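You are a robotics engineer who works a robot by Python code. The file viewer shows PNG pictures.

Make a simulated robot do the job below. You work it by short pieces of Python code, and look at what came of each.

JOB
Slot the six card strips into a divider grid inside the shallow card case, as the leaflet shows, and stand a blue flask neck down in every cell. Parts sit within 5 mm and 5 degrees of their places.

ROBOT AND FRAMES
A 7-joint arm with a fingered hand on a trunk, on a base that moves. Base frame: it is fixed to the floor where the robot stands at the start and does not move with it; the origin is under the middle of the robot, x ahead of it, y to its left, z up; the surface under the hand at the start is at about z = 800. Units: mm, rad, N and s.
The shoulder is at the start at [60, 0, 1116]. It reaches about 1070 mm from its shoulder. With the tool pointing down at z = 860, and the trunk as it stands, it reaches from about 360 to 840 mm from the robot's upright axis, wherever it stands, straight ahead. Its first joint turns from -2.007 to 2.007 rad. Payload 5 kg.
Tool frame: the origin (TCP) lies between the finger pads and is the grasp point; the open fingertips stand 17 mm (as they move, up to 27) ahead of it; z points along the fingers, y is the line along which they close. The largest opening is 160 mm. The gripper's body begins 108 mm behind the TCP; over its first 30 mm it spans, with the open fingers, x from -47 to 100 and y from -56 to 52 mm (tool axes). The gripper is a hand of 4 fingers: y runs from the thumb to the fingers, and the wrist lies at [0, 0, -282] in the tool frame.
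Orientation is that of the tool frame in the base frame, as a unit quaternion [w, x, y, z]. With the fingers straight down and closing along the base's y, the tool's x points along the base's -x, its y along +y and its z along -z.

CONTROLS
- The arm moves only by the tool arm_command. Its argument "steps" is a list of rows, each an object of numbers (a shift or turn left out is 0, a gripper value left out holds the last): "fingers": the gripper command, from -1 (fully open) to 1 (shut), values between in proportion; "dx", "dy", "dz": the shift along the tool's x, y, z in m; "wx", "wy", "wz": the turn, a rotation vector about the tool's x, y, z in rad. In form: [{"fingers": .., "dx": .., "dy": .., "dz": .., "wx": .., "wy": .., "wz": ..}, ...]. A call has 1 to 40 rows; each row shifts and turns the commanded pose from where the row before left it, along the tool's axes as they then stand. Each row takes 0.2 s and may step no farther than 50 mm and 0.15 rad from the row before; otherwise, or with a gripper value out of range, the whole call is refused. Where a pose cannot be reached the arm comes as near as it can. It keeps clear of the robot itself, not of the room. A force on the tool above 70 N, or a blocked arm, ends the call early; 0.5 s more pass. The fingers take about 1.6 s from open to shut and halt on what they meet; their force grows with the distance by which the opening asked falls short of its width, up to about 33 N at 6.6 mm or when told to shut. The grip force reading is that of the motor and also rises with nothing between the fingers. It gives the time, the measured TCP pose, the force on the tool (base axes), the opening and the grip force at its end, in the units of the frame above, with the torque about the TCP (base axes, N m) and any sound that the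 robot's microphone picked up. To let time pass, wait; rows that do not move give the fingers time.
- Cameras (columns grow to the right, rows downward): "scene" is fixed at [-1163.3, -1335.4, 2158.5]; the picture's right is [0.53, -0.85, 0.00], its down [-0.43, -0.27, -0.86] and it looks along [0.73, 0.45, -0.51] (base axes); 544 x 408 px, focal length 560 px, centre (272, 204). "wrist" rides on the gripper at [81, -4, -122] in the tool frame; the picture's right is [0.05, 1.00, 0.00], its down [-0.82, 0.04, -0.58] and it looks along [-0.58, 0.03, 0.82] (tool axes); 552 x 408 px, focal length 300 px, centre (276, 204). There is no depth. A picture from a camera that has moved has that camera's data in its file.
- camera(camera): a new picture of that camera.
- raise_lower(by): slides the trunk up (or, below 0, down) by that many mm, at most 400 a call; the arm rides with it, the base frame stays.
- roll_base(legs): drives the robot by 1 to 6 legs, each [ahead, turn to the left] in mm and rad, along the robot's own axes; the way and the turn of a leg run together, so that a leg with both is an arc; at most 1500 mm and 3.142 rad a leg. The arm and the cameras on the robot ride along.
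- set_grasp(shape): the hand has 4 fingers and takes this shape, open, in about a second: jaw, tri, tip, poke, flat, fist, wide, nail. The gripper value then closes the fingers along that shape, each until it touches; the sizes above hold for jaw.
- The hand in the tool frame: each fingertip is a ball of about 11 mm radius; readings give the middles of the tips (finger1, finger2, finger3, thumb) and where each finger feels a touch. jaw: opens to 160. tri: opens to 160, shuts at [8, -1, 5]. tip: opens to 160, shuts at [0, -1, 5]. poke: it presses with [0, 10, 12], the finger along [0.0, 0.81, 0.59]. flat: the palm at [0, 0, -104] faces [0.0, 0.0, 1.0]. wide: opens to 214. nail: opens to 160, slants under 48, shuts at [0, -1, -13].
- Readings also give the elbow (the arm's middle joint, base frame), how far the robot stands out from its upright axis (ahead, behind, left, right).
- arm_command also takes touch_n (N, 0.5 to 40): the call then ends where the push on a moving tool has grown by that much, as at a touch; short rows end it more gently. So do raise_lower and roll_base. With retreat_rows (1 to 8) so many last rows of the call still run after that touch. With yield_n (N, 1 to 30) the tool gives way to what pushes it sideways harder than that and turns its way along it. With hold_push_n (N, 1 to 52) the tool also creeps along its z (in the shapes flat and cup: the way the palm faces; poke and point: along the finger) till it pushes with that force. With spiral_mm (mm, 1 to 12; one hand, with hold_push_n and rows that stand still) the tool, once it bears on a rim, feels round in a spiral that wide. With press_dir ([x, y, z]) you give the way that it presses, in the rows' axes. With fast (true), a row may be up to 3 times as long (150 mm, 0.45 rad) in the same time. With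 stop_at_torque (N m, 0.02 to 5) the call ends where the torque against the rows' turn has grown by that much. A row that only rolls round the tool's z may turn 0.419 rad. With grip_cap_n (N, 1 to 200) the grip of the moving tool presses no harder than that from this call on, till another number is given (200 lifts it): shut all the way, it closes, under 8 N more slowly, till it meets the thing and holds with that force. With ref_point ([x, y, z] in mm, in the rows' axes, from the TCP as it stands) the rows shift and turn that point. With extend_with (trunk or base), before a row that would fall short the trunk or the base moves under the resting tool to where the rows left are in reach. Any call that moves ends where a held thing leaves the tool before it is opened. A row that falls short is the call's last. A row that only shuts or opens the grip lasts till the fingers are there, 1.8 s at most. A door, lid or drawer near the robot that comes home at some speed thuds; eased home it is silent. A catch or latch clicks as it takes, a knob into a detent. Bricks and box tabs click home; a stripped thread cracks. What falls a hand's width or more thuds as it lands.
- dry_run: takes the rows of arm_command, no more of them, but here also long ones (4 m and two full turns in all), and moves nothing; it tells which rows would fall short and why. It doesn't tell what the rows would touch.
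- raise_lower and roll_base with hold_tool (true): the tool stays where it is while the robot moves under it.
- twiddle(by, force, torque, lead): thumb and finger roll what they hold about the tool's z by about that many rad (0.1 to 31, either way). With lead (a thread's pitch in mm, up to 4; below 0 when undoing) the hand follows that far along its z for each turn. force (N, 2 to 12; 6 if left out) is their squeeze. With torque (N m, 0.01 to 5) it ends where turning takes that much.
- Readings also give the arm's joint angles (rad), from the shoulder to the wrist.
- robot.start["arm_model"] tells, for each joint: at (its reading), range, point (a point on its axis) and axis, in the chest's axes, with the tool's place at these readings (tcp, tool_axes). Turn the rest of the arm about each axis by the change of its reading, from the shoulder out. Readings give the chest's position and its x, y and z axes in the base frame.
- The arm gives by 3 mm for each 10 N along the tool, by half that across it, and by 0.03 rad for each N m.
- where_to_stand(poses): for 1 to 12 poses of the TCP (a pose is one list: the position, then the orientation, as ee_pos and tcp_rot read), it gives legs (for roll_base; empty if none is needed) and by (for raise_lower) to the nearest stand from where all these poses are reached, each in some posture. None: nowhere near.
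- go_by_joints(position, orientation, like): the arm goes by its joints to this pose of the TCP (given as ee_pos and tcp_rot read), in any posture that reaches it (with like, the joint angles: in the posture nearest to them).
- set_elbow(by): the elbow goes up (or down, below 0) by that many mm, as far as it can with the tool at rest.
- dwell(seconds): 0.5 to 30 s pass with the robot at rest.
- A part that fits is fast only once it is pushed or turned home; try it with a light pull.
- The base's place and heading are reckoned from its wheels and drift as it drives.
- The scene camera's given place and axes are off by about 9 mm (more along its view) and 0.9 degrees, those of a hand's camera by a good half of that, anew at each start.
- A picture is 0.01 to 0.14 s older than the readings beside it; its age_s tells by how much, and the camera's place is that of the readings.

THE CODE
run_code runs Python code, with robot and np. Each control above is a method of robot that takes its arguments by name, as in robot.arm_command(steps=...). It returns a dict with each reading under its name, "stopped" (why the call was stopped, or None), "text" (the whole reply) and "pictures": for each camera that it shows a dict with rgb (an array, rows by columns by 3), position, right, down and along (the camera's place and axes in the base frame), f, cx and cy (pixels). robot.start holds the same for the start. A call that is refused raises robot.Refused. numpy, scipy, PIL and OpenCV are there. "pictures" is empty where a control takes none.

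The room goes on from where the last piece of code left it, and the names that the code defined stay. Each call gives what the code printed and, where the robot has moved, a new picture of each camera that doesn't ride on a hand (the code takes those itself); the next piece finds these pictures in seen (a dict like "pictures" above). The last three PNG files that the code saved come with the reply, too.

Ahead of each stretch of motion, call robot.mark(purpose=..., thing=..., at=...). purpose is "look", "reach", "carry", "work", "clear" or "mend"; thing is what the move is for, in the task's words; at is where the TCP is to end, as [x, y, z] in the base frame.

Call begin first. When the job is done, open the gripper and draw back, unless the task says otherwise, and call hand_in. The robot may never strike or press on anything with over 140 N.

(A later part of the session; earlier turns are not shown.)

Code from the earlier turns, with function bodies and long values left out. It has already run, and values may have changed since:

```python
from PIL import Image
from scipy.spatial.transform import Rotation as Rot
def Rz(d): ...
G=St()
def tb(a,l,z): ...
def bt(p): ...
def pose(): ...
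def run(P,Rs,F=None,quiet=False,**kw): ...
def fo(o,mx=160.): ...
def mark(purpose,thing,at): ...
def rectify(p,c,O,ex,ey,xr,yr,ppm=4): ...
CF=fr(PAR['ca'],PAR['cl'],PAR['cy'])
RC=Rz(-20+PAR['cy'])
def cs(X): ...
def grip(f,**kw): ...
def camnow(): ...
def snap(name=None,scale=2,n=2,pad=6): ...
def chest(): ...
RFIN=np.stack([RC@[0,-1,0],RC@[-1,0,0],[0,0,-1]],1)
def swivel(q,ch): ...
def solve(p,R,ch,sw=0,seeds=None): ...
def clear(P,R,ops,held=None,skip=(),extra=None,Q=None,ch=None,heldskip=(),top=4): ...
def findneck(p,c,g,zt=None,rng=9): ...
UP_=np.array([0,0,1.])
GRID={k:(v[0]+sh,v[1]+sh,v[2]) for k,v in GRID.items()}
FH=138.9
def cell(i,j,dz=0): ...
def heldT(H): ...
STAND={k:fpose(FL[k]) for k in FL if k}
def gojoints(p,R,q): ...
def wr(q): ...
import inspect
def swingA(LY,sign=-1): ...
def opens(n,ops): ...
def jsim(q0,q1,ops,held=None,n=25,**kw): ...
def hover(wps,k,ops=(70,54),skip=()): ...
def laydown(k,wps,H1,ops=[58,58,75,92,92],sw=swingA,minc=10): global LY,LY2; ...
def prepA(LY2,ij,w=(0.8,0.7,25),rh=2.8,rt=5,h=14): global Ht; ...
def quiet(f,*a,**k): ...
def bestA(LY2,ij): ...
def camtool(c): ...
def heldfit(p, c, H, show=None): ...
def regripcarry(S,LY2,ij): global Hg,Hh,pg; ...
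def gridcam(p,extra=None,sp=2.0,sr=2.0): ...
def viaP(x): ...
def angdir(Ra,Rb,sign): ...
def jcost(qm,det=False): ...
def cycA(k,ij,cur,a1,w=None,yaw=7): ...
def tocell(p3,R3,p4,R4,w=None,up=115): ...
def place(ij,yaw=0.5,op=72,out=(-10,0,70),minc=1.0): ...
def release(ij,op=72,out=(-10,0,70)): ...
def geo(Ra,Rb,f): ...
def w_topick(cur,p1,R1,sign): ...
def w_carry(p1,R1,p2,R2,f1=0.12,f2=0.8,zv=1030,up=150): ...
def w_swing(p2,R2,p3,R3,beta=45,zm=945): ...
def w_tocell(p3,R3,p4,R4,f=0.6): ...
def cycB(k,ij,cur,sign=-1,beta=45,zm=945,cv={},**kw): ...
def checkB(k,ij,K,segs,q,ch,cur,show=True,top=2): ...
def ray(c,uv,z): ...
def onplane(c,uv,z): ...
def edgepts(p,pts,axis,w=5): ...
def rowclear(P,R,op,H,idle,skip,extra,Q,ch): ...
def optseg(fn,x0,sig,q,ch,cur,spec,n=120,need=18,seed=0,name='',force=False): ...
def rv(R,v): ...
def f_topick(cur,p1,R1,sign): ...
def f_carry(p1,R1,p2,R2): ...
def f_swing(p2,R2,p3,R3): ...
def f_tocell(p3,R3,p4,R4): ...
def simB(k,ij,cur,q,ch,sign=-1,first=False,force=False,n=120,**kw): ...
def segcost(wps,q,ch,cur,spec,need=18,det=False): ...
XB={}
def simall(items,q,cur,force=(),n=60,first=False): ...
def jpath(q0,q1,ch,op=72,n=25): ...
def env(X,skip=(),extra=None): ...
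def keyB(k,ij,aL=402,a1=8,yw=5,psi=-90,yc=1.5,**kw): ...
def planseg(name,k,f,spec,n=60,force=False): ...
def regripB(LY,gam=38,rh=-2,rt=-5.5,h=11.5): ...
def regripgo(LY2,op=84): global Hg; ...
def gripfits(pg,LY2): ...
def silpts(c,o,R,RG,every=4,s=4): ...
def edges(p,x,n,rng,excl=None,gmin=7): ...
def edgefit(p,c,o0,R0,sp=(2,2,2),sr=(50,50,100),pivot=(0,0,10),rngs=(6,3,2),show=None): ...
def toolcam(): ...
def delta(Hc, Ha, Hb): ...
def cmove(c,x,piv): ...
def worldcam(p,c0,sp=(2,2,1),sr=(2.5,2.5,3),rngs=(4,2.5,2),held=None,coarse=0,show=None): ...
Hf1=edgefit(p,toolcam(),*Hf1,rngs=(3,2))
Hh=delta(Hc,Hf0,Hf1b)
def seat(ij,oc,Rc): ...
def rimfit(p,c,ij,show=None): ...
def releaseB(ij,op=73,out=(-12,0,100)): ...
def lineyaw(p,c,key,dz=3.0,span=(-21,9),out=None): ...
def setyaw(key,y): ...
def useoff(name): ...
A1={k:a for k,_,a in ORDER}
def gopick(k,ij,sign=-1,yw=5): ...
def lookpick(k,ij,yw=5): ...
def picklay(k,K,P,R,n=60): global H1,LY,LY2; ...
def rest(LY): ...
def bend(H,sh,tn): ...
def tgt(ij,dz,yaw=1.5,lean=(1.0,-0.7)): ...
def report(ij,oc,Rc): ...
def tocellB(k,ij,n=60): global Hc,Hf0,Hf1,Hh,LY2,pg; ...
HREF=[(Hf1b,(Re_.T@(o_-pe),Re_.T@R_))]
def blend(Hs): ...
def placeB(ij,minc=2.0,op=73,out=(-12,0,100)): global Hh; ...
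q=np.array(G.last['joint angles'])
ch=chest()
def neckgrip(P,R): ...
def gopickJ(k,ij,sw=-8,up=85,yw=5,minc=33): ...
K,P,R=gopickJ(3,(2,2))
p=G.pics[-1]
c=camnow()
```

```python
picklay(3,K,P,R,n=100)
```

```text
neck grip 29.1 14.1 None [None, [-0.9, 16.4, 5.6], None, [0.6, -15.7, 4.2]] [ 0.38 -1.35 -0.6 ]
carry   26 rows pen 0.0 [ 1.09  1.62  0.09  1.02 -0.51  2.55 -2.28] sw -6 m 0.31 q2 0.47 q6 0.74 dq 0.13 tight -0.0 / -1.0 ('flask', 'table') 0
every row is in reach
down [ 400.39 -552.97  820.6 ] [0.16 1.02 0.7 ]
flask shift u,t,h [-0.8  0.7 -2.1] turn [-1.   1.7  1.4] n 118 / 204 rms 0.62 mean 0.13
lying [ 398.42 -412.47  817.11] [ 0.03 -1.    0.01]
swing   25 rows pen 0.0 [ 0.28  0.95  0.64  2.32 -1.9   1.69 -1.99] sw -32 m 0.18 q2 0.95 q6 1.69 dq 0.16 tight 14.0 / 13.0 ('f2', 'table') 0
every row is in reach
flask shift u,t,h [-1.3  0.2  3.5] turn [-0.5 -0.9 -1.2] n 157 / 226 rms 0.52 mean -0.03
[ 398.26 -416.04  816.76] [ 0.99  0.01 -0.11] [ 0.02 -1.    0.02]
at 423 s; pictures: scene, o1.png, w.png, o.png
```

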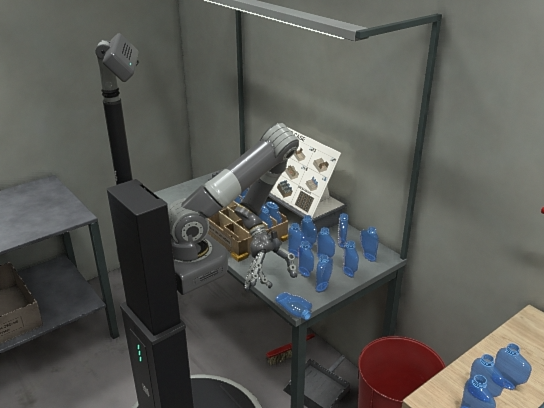

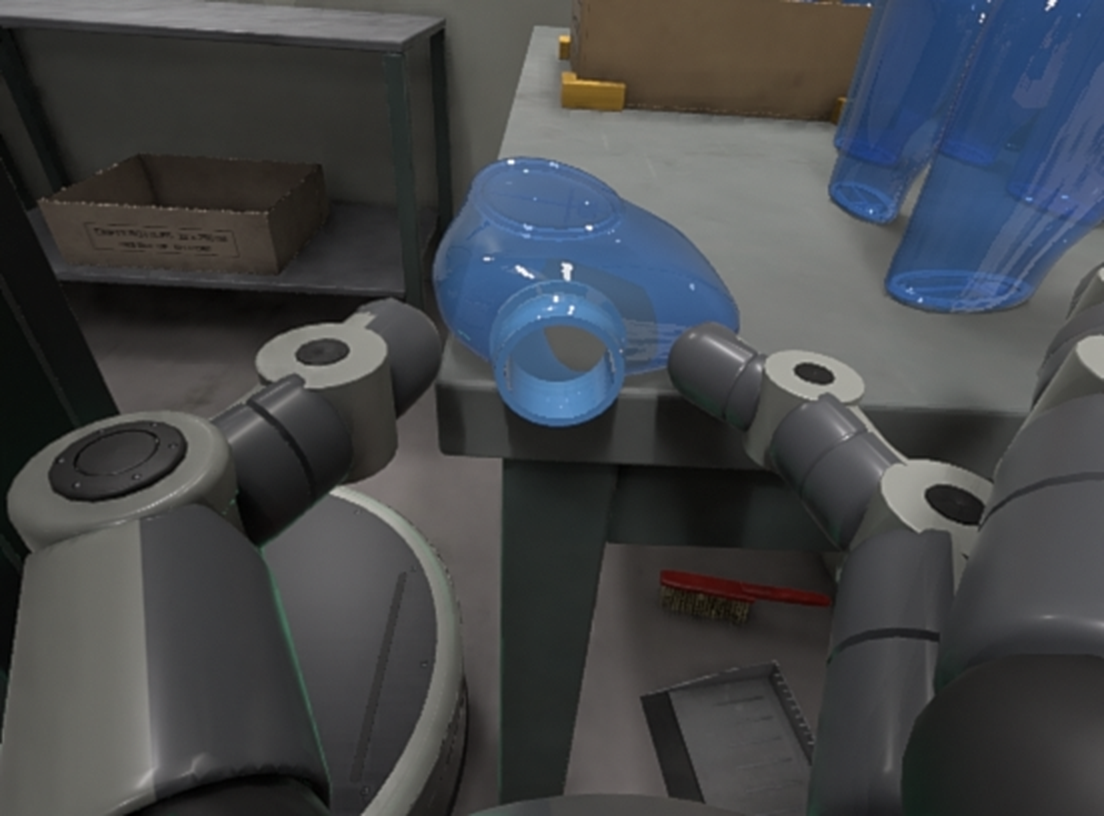

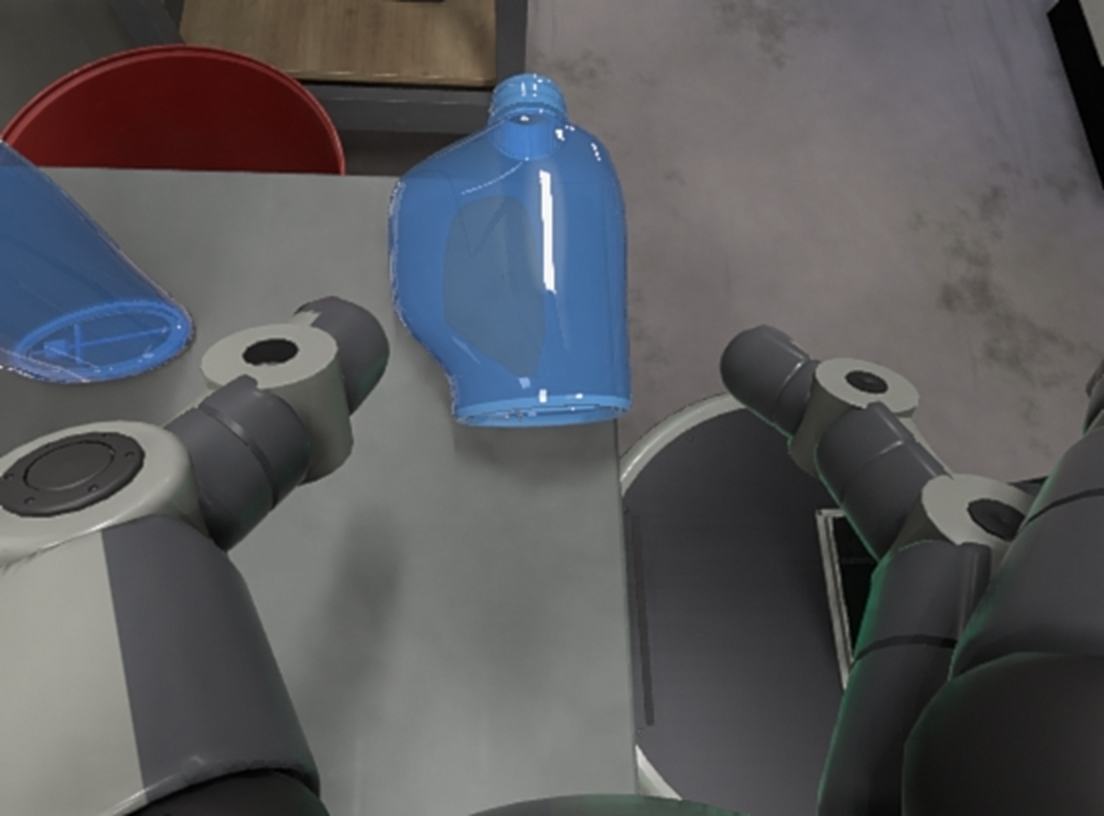

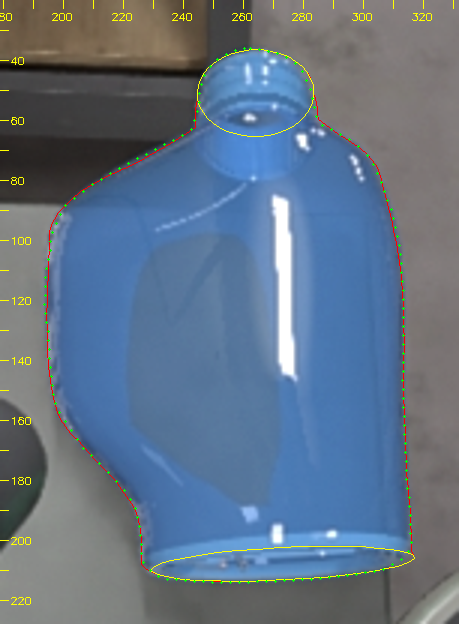

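```python
tocellB(3,(2,2))
```

```text
4 rows; every row is in reach | q [ 0.24  1.13  0.51  2.23 -2.    1.62 -1.88] margin 0.26 [(4.3, 'th', 'ly', 3), (6.4, 'th', 'table', 3), (9.3, 'f2', 'ly', 3), (20.1, 'f2', 'table', 3)]
touch None [ 0.77 -0.36 -0.6 ] [-0.91 -1.19 -0.36]
62.3 11.5 [None, [1.7, 33.5, 5.2], None, [-1.5, -36.2, 9.4]] [ 0.01 -0.32  0.2 ]
flask shift u,t,h [-0.3 -1.4  0.3] turn [-1.  -1.2 -2.8] n 155 / 182 rms 0.71 mean -0.06
tips in flask frame [[42.8, 8.7, 13.5], [-40.2, -2.4, 9.4]]
flask shift u,t,h [0.  0.  0.2] turn [-0.  -1.5 -2.9] n 155 / 182 rms 0.81 mean -0.13
edge shift u,t,h [-0.1 -1.7  0.5] turn [-1.1 -0.1  0.3] n 114 rms 0.56 mean 0.02
tocell  22 rows pen 0.0 [ 0.05  0.44  0.94  2.27 -1.83  0.96  0.42] sw -20 m 0.2 q2 0.23 q6 0.77 dq 0.29 tight -5.2 / -6.2 ('flask', 'table') 0
every row is in reach
61.3 11.9 [None, [1.4, 33.4, 5.0], None, [-0.8, -34.6, 7.7]]
edge shift u,t,h [-0.2 -0.7 -0.3] turn [-0.4  0.5  0.4] n 114 rms 0.58 mean -0.05
cam [ 0.3  0.4 -0.3] [ 2.4  0.  -1.8] {'Lt1': (1, 0.3), 'Lwt2': (3, 0.1), 'Rt3': (2, 0.0), 'cR': (2, 0.4)} {'c00': (28, -0.6, 0.5), 'c01': (43, -0.4, 0.8), 'c02': (40, -0.5, 0.5), 'c12': (38, -0.2, 0.4), 'c11': (53, -0.3, 0.6)}
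tool by picture - est [ 0.3  0.3 -0.3]
base [ -0.6  -2.  118.5] neck [  0.   -0.4 118.5] turn [ 0.3 -0.7 -1. ]
at 431 s; pictures: scene, w.png, o1.png, o.png
```

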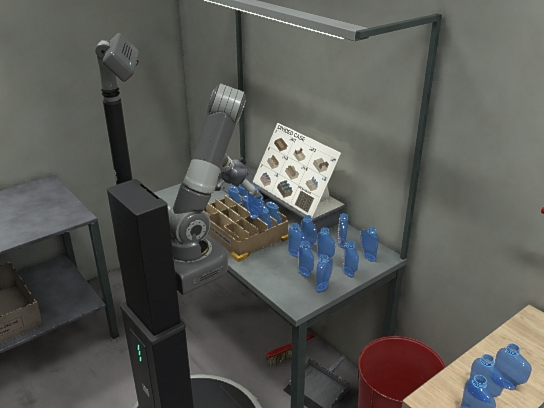

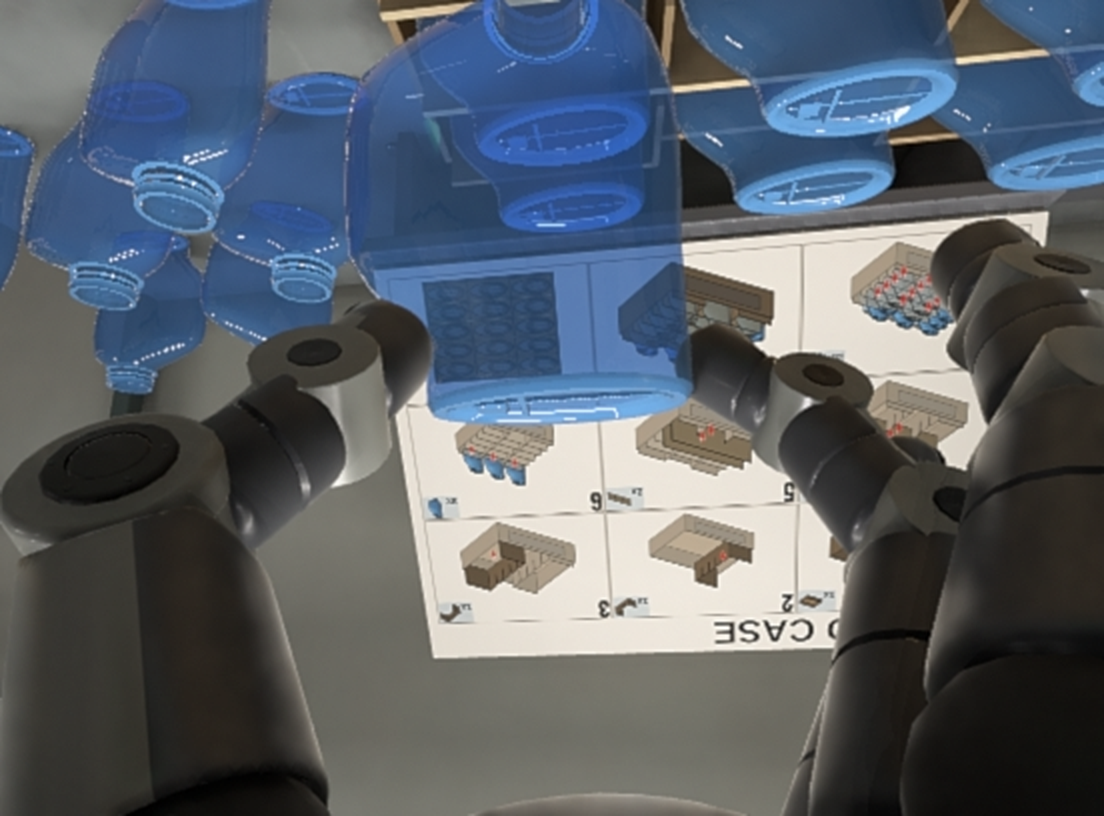

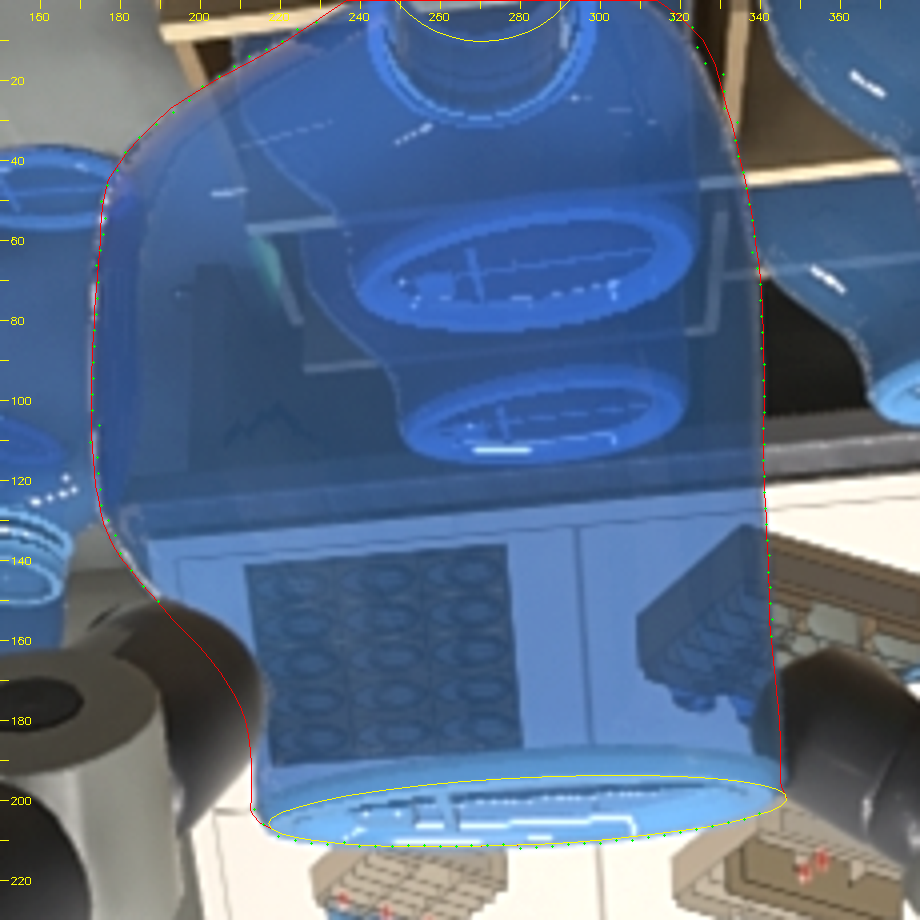

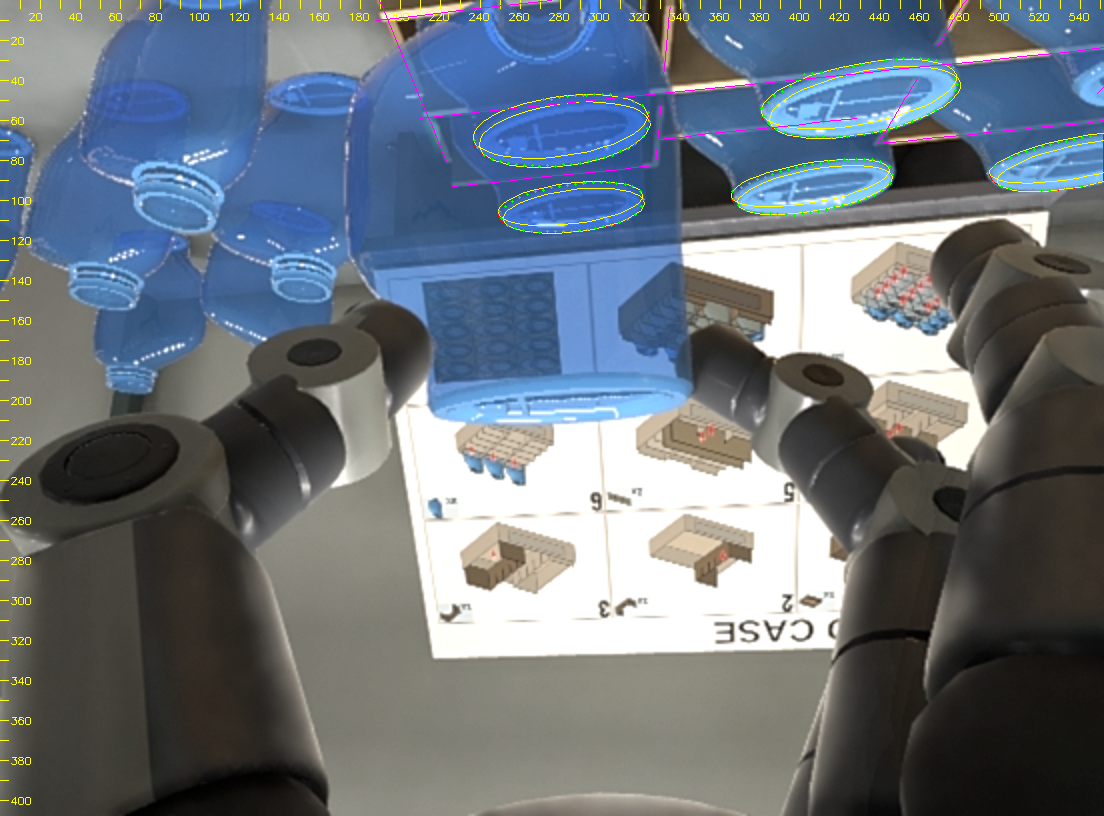

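```python
placeB((2,2))
```

```text
neck by reference - by own grip [ 1.   0.5 -0.2]
neck by reference - by own grip [ 1.3  0.3 -0.2]
every row is in reach [(4.5, 'f1', 'case', 0), (6.0, 'f3', 'c11', 0), (12.0, 'th', 'case', 0)]
force [-0.56 -0.21 -0.3 ]
cam [ 0.4 -0.1  0.6] [-2.5  0.6 -0.5] {'g1': (1, 0.1), 'g2': (23, 0.0), 'g3': (4, 0.0), 'Rt1': (5, -0.1), 'Rt2': (3, 0.1), 'Rt3': (1, 0.2), 'cR': (2, 0.1)} {'c02': (28, 0.7, 1.1), 'c12': (25, -0.3, 0.6)}
base [-1.7 -2.4  8.3] neck [-0.2 -0.5  8.4] turn [ 0.6 -0.8 -1.5]
t 434.8 tb [549.34 -45.85 935.7 ] err [ 1.41 -0.35  4.19] [1.4  1.42 1.61] F [-0.19 -0.07  0.8 ] M [0.0, 0.02, 0.02] open 61.2 grip 11.9 stop stopped in row 5: the force on the tool changed by as much as was asked; the commanded pos
    {'touch': [None, [2.2, 33.3, 4.5], None, [-1.0, -35.2, 8.3]], 'joint angles': [-0.093, 0.742, 0.75, 2.286, -2.286, 1.086, 0.717]}
touch at -0.3 [-0.19 -0.07  0.8 ] [None, [2.2, 33.3, 4.5], None, [-1.0, -35.2, 8.3]]
open 71.4 None
t 437.8 tb [ 535.28  -45.59 1034.8 ] err [-2.06  0.18 -0.9 ] [0. 0. 0.] F [ 1.08 -0.03  0.7 ] M [-0.02, 0.02, 0.01] open 71.5 grip 0.1 stop 
    {'joint angles': [0.031, 0.456, 0.923, 2.323, -1.922, 0.951, 0.518]}
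cam [-1.5  0.4  0.4] [ 0.2  2.  -1.2] {'g0': (1, 0.6), 'g1': (3, 0.3), 'Lt1': (2, 0.1), 'Rt2': (2, -0.1), 'Rt3': (3, -0.1), 'Rt4': (2, -0.1), 'Rwt': (1, -0.1), 'cR': (7, 0.6)} {'c00': (9, -1.3, 0.2), 'c01': (37, -0.1, 1.1), 'c02': (38, -0.3, 1.0), 'c12': (42, -0.1, 0.9), 'c11': (43, 0.1, 0.9), 'c10': (10, -0.6, 0.7)}
cell (2, 2) off x,y,yaw [-0.3 -0.2  5.4] n 77 rms 0.56
yaw by mould line (3.8, 23)
at 438 s; pictures: scene, o1.png, w.png, o.png
```

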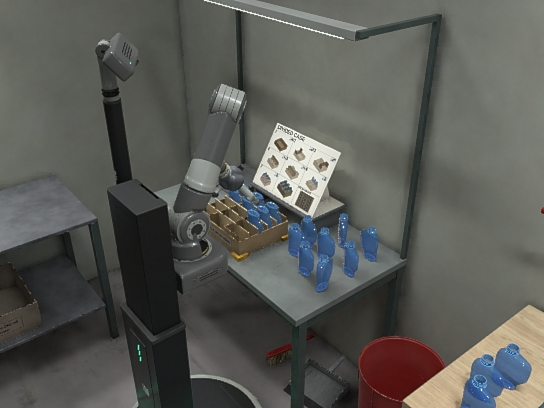

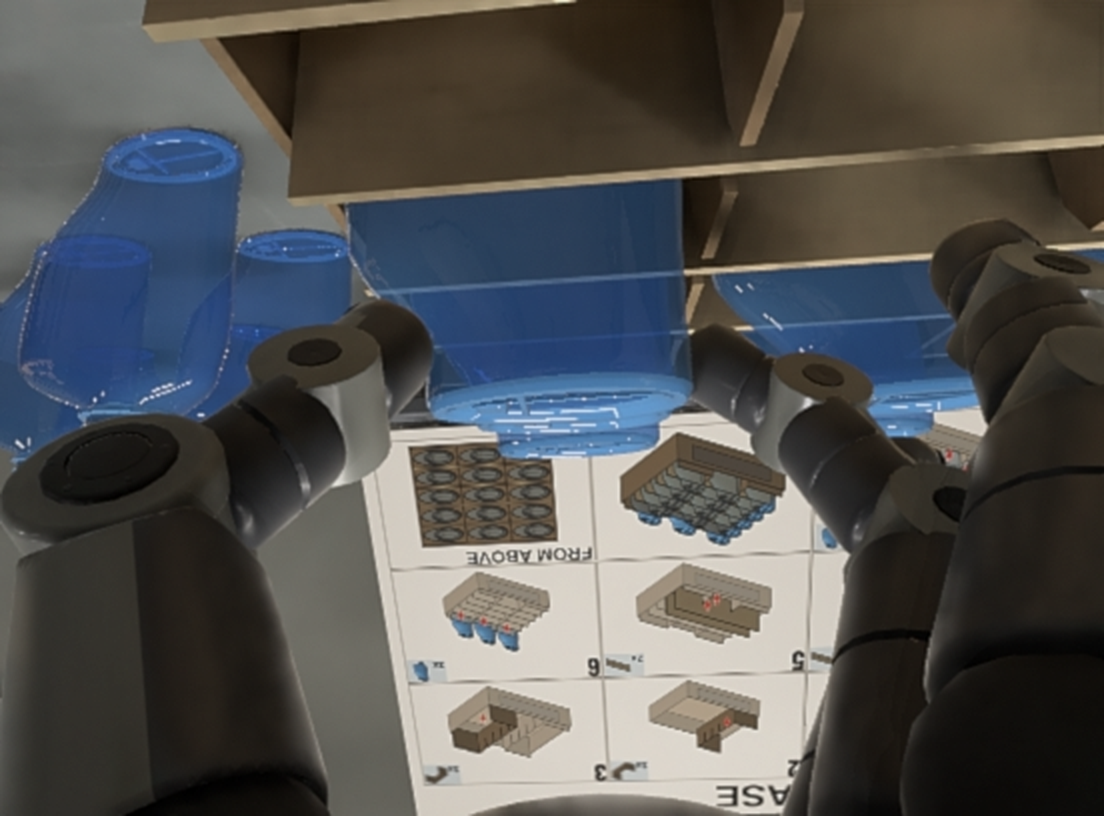

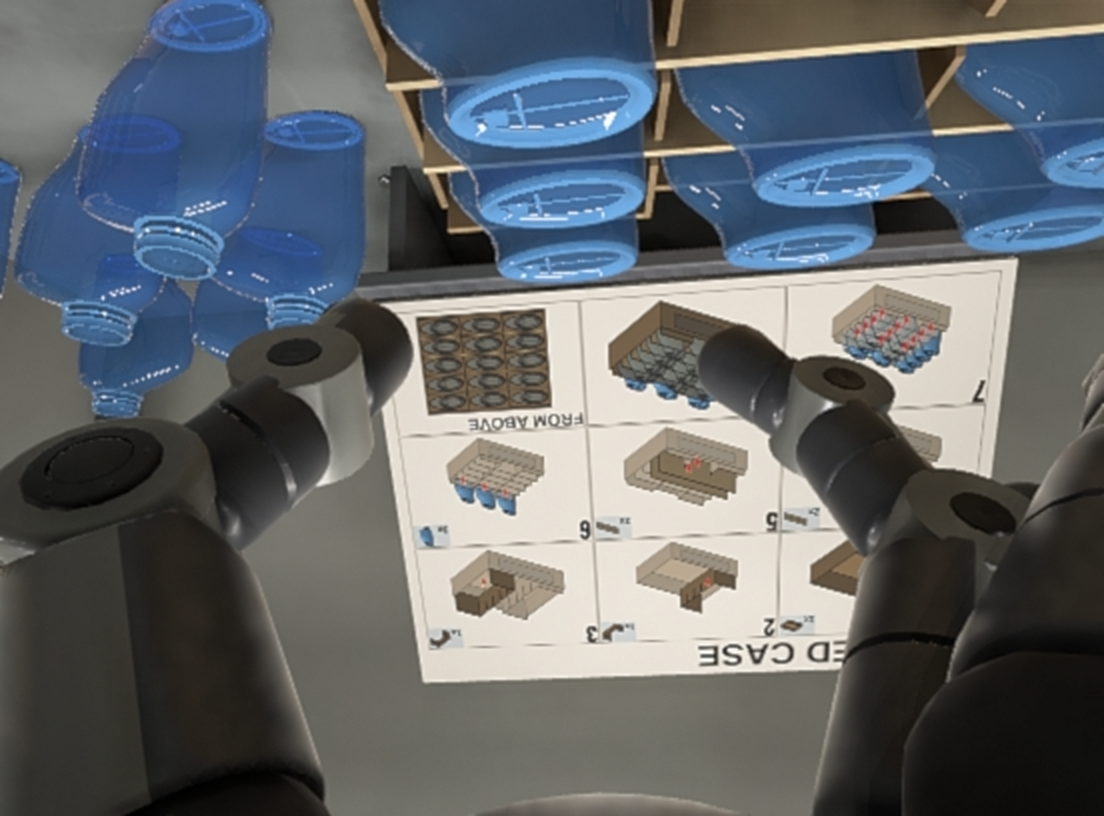

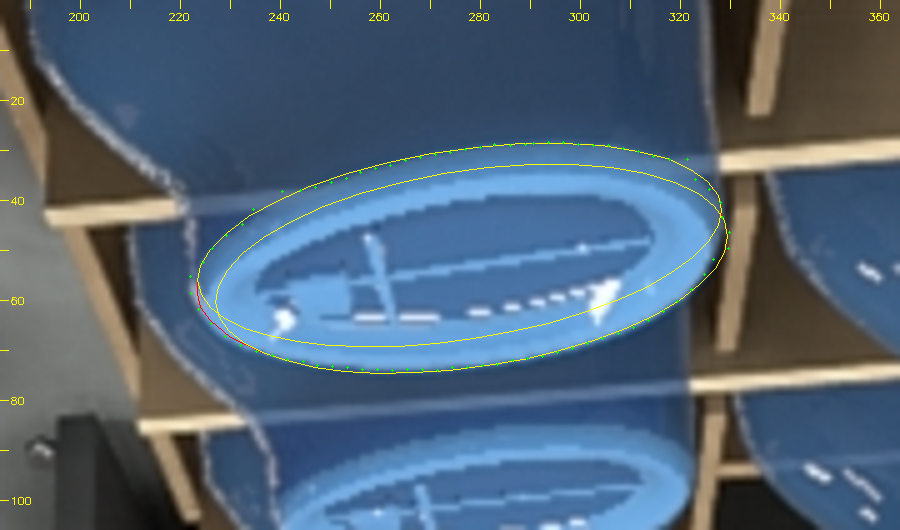

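```python
p,c=G.lastpc; ims=[]
print({k_:lineyaw(p,c,k_,out=ims) for k_ in ('c22','c12','c11','c02')})
p2_=snap(n=6); c2_=c; print({k_:lineyaw(p2_,c2_,k_) for k_ in ('c22','c12','c11','c02')})
Image.fromarray(rectify(p2_,c,CF(35,-50,939),RC@[0,-1.,0],RC@[1.,0,0],(-110,130),(-65,90),4)).save('o.png')
print([np.degrees(Rot.from_matrix(f[1].T@Hf1[1]).as_rotvec()).round(1) for f,t in HREF])
```

```text
{'c22': (3.8, 23), 'c12': (3.0, 14), 'c11': (1.0, 11), 'c02': (3.2, 6)}
{'c22': (3.8, 22), 'c12': (3.0, 13), 'c11': (1.0, 10), 'c02': (3.2, 6)}
[array([-0.3, -0.4,  1.5]), array([-0.8, -0.5,  1.2])]
at 438 s; pictures: o.png
```

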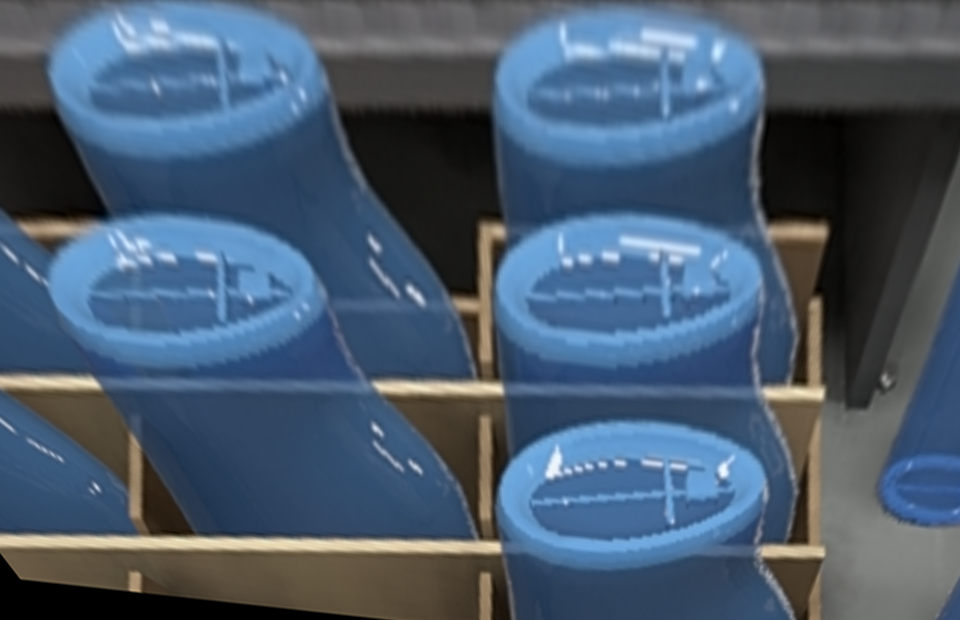

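```python
for n,s in GRID.items():
    a,b=cs(s[0]),cs(s[1]); d=b-a; print(n,a.round(1),b.round(1),round((np.degrees(np.arctan2(d[1],d[0]))+45)%90-45,2))
```

```text
g0 [  73.2 -161.1  903.9] [ 77.5 161.  903.9] -0.77
g1 [  23.6 -161.1  903.9] [ 27.4 161.  903.9] -0.67
g2 [ -25.6 -161.1  903.9] [-23.2 161.1 903.9] -0.44
g3 [ -72.4 -161.   903.8] [-72.6 161.1 903.8] 0.03
Lt0 [123.5  55.  903.7] [ 82.9  55.1 903.7] -0.15
Lt1 [ 65.9  55.2 903.7] [ 33.7  55.2 903.7] -0.15
Lt2 [ 16.7  55.3 903.7] [-15.4  55.4 903.7] -0.15
Lt3 [-32.4  55.4 903.7] [-64.6  55.5 903.7] -0.15
Lt4 [-81.6  55.5 903.7] [-122.3   55.6  903.7] -0.15
Lwt [-122.3   55.6  903.7] [-122.   161.6  903.7] -0.15
Lwt2 [123.5  55.  903.7] [123.8 161.  903.7] -0.15
Rt0 [-122.5  -54.2  903.7] [-81.8 -54.1 903.7] 0.1
Rt1 [-64.8 -54.1 903.7] [-32.7 -54.1 903.7] 0.1
Rt2 [-15.7 -54.  903.7] [ 16.5 -54.  903.7] 0.1
Rt3 [ 33.5 -54.  903.7] [ 65.6 -53.9 903.7] 0.1
Rt4 [ 82.6 -53.9 903.7] [123.3 -53.8 903.7] 0.1
Rwt [123.3 -53.8 903.7] [ 123.5 -159.8  903.7] 0.1
Rwt2 [-122.5  -54.2  903.7] [-122.3 -160.2  903.7] 0.1
cL [-127.8  164.   884.4] [128.  163.9 884.4] -0.03
cR [-128.  -163.9  884.4] [ 127.8 -164.   884.4] -0.03
tF [-182.1 -555.1  800.3] [-184.   544.9  800.3] 0.1
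tL [-184.   556.8  800.3] [116.  557.3 800.3] 0.1
cB [127.8 -50.1 884.4] [127.9  49.9 884.4] -0.03
cF [-127.9  -49.9  884.4] [-127.8   50.1  884.4] -0.03
at 438 s; pictures: none, as the robot has not moved
```

```python
HREF.append((Hf1,bend(Hh,[0,0,0],[0,0,-2.3])))
def tgt(ij,dz,yaw=0.3,lean=(0.9,-0.6)):
    if ij[1]==0: lean=(0.2,0); yaw=0.
    Rt=Rot.from_rotvec(RC@np.radians([lean[0],lean[1],0])).as_matrix()@Rz(yaw)@RFIN; return cell(*ij,dz-FH)-Rt[:,2]*FH,Rt
def blend(Hs):
    R0=Hs[0][1]; H=np.mean([h[0] for h in Hs],0),R0@Rot.from_rotvec(np.mean([Rot.from_matrix(R0.T@h[1]).as_rotvec() for h in Hs],0)).as_matrix()
    tw=np.degrees([Rot.from_matrix(H[1].T@t[1]).as_rotvec()[2] for f,t in HREF]); print('roll of earlier grips against this fit',tw.round(1))
    return bend(H,[0,0,0],[0,0,0.7*tw.mean()])
def ways(k,ij,sws=(0,-8,-16),ups=(85,105)):
    useoff('pick'); K=keyB(k,ij,a1=A1[k]); p1,R1=K['pick']; q=np.array(G.last['joint angles']); ch=chest(); print('swivel',round(swivel(q,ch)))
    G.idle=(100,124); print(clear([p1],[R1],54,skip=(k,),top=3))
    for up in ups:
        for sw in sws: qe=solve(p1+UP_*up,R1,ch,sw); print(up,sw,qe,jpath(q,qe,ch))
ways(12,(2,1))
```

```text
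swivel -21
[(56.3, 'th', 8, 0), (80.1, 'cam', 'postR', 0), (85.7, 'cam', 14, 0)]
85 0 [ 0.22  0.89 -0.    1.12 -0.49  1.61  1.04] (28, 20, 1036, 52, ('th', 7), np.float64(1.43))
85 -8 [ 0.31  0.89  0.18  1.12 -0.63  1.61  1.11] (36, 12, 1036, 51, ('f1', 'leaflet'), np.float64(1.29))
85 -16 [ 0.4   0.91  0.35  1.12 -0.77  1.63  1.18] (45, 6, 1038, 46, ('f1', 'leaflet'), np.float64(1.2))
105 0 [ 0.22  0.87 -0.    1.1  -0.51  1.65  1.02] (30, 20, 1044, 55, ('f1', 'leaflet'), np.float64(1.41))
105 -8 [ 0.31  0.87  0.18  1.1  -0.64  1.66  1.09] (37, 11, 1044, 53, ('f1', 'leaflet'), np.float64(1.28))
105 -16 [ 0.4   0.89  0.36  1.1  -0.79  1.68  1.16] (46, 4, 1044, 49, ('f1', 'leaflet'), np.float64(1.22))
at 438 s; pictures: none, as the robot has not moved
```

```python
K,P,R=gopickJ(12,(2,1),sw=0)
```

```text
[ 0.22  0.89 -0.    1.12 -0.49  1.61  1.04] (28, 20, 1036, 52, ('th', 7), np.float64(1.43))
t 441.1 tb [ 715.19 -446.21 1023.8 ] err [0.28 1.65 0.11] [-0.72  1.71 -0.22] F [ 0.27 -0.75 -0.2 ] M [0.02, -0.0, -0.03] open 71.7 grip 0.1 stop 
    {'joint angles': [0.206, 0.887, -0.019, 1.119, -0.475, 1.607, 1.035]}
neck [ 712.55 -448.2   939.67] moved [-1.17  0.28  0.  ] score 77
flask shift u,t,h [-0.   0.  -0.1] turn [-0.2 -0.  -2.5] n 90 / 133 rms 0.76 mean -0.24
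yaw -106.5 was -103.91844371896548
5 rows; every row is in reach | q [ 0.21  0.99 -0.01  1.15 -0.4   1.43  1.14] margin 1.09 [(8.7, 'f2', 12, 4), (10.3, 'th', 12, 4), (56.5, 'f1', 12, 4), (57.0, 'th', 8, 4)]
at 441 s; pictures: scene, w.png, o.png
```

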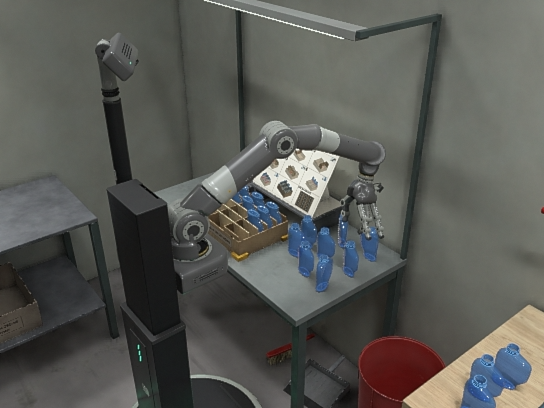

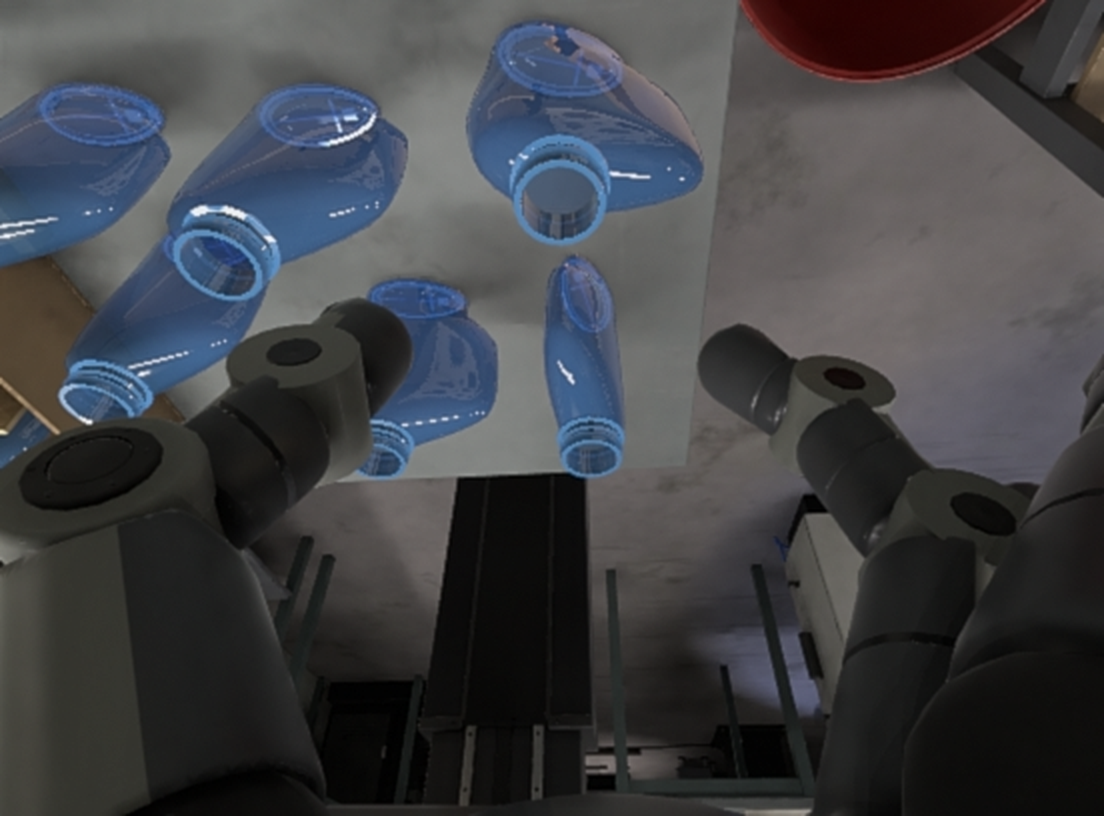

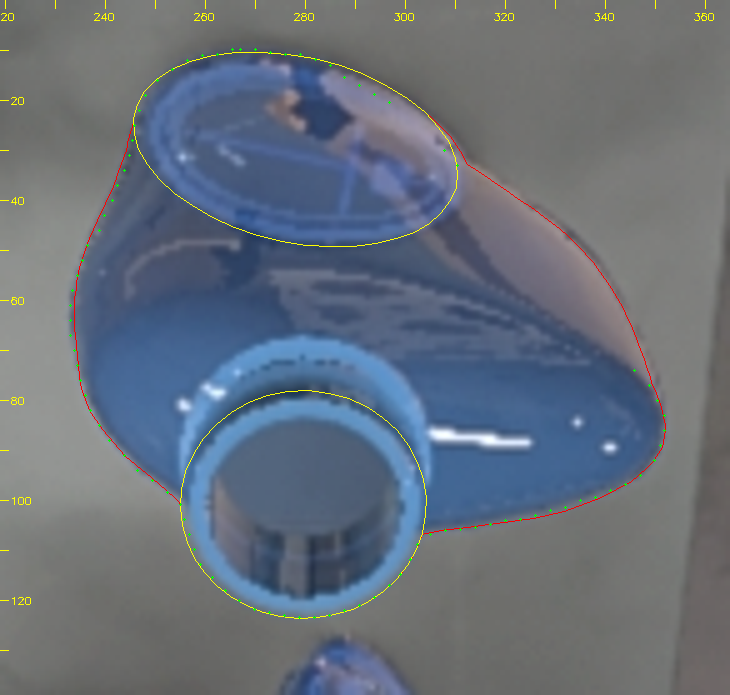

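```python
src=inspect.getsource(picklay).replace("def picklay(k,K,P,R,n=60):","def picklay(k,K,P,R,n=60,gripped=False):").replace("    neckgrip(P,R); H1=","    if not gripped: neckgrip(P,R)\n    H1=").replace("inhand(*STAND[k]); p2","inhand(*STAND[k]); p2")
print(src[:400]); exec(src)
picklay(12,K,P,R,n=150)
```

```text
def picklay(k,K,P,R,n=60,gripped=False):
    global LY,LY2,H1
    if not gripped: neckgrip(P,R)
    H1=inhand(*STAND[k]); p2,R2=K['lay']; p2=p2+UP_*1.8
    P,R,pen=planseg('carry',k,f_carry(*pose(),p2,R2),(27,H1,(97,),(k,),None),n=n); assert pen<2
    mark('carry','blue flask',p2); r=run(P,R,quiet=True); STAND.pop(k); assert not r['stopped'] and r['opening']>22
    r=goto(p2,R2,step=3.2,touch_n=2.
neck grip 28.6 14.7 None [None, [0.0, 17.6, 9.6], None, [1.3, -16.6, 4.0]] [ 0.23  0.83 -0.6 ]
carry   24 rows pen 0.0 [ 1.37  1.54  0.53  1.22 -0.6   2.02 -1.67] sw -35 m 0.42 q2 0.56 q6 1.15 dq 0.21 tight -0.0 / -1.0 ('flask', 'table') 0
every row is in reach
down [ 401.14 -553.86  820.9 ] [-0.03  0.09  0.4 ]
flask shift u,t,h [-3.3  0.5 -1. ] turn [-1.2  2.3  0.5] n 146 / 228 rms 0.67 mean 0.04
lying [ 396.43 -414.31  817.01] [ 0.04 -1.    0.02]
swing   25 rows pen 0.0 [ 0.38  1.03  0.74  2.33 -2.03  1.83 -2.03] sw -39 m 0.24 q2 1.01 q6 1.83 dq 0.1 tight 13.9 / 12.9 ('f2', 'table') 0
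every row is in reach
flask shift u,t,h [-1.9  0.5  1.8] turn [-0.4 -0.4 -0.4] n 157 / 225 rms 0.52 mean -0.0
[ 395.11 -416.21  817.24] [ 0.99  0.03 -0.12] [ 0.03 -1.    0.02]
at 458 s; pictures: scene, o1.png, w.png, o.png
```

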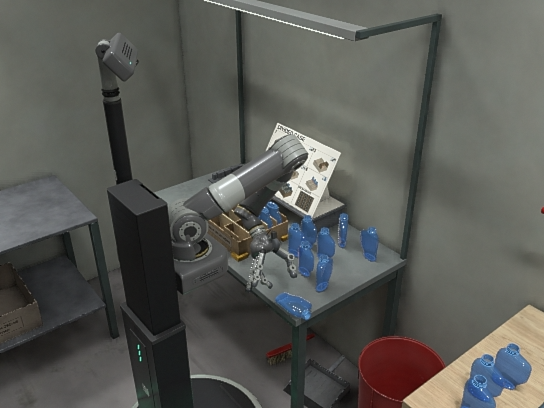

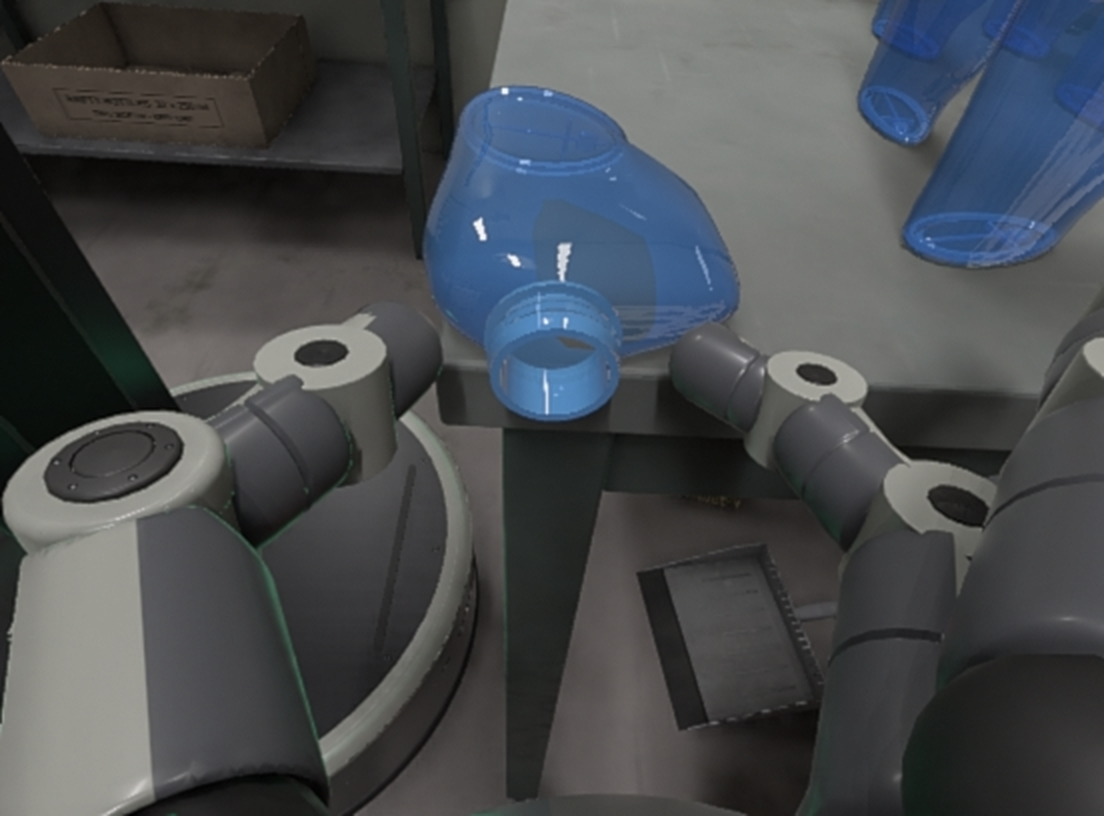

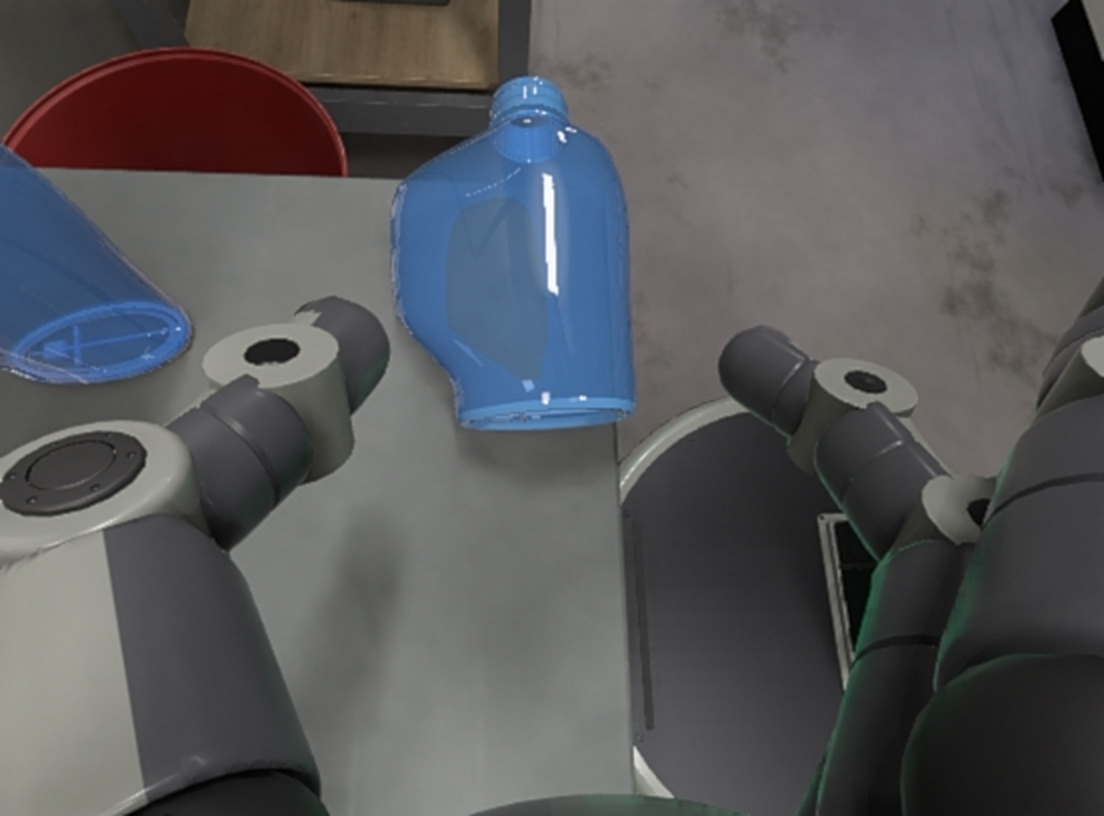

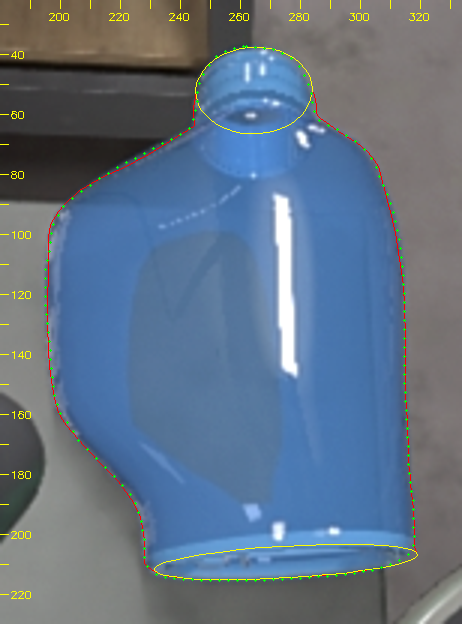

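```python
tocellB(12,(2,1),n=120)
```

```text
4 rows; every row is in reach | q [ 0.35  1.2   0.61  2.25 -2.15  1.78 -1.94] margin 0.25 [(4.3, 'th', 'ly', 3), (6.4, 'th', 'table', 3), (9.3, 'f2', 'ly', 3), (22.5, 'f2', 'table', 3)]
touch None [ 0.28  0.1  -0.5 ] [-0.18  0.57  0.24]
62.1 12.1 [None, [1.6, 32.9, 5.3], None, [-1.3, -35.6, 9.4]] [ 0.1  -0.28 -0.2 ]
flask shift u,t,h [-0.6 -1.   0.6] turn [-1.2 -0.2 -2.4] n 155 / 172 rms 0.73 mean -0.05
tips in flask frame [[44.0, 8.9, 14.2], [-40.0, -2.5, 7.1]]
flask shift u,t,h [-0.5  0.   0.6] turn [-0.  -0.5 -1.5] n 155 / 172 rms 0.8 mean 0.02
edge shift u,t,h [ 0.3 -0.4  0. ] turn [-1.3  0.1 -2.1] n 114 rms 0.64 mean -0.05
tocell  22 rows pen 0.0 [-0.    0.85  1.21  2.02 -2.11  1.49  0.21] sw -45 m 0.26 q2 0.79 q6 1.46 dq 0.18 tight -4.5 / -5.5 ('flask', 'table') 0
every row is in reach
t 462.4 tb [ 409.22 -421.21  876.8 ] err [-140.5  -484.28 -178.52] [-1116.81  1315.72  1331.11] F [-0.28 -0.1  -0.5 ] M [0.01, 0.0, 0.0] open 53.8 grip 0.0 stop stopped in row 4: the held thing left the tool; the commanded pose is now the measured one
    {'joint angles': [0.412, 1.061, 0.724, 2.307, -2.065, 1.801, -1.995]}
53.8 0.0 None
Traceback (most recent call last):
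  File "code184", line 1, in <module>
    tocellB(12,(2,1),n=120)
    ~~~~~~~^^^^^^^^^^^^^^^^
  File "code171", line 14, in tocellB
    mark('carry','blue flask',p4); r=run(P,R,quiet=True); print(r['opening'],r['grip_force'],r.get('touch')); assert not r['stopped'] and r['opening']>55
                                                                                                                     ^^^^^^^^^^^^^^^^^^^^^^^^^^^^^^^^^^^^
AssertionError
at 462 s; pictures: scene, w.png, o.png
```

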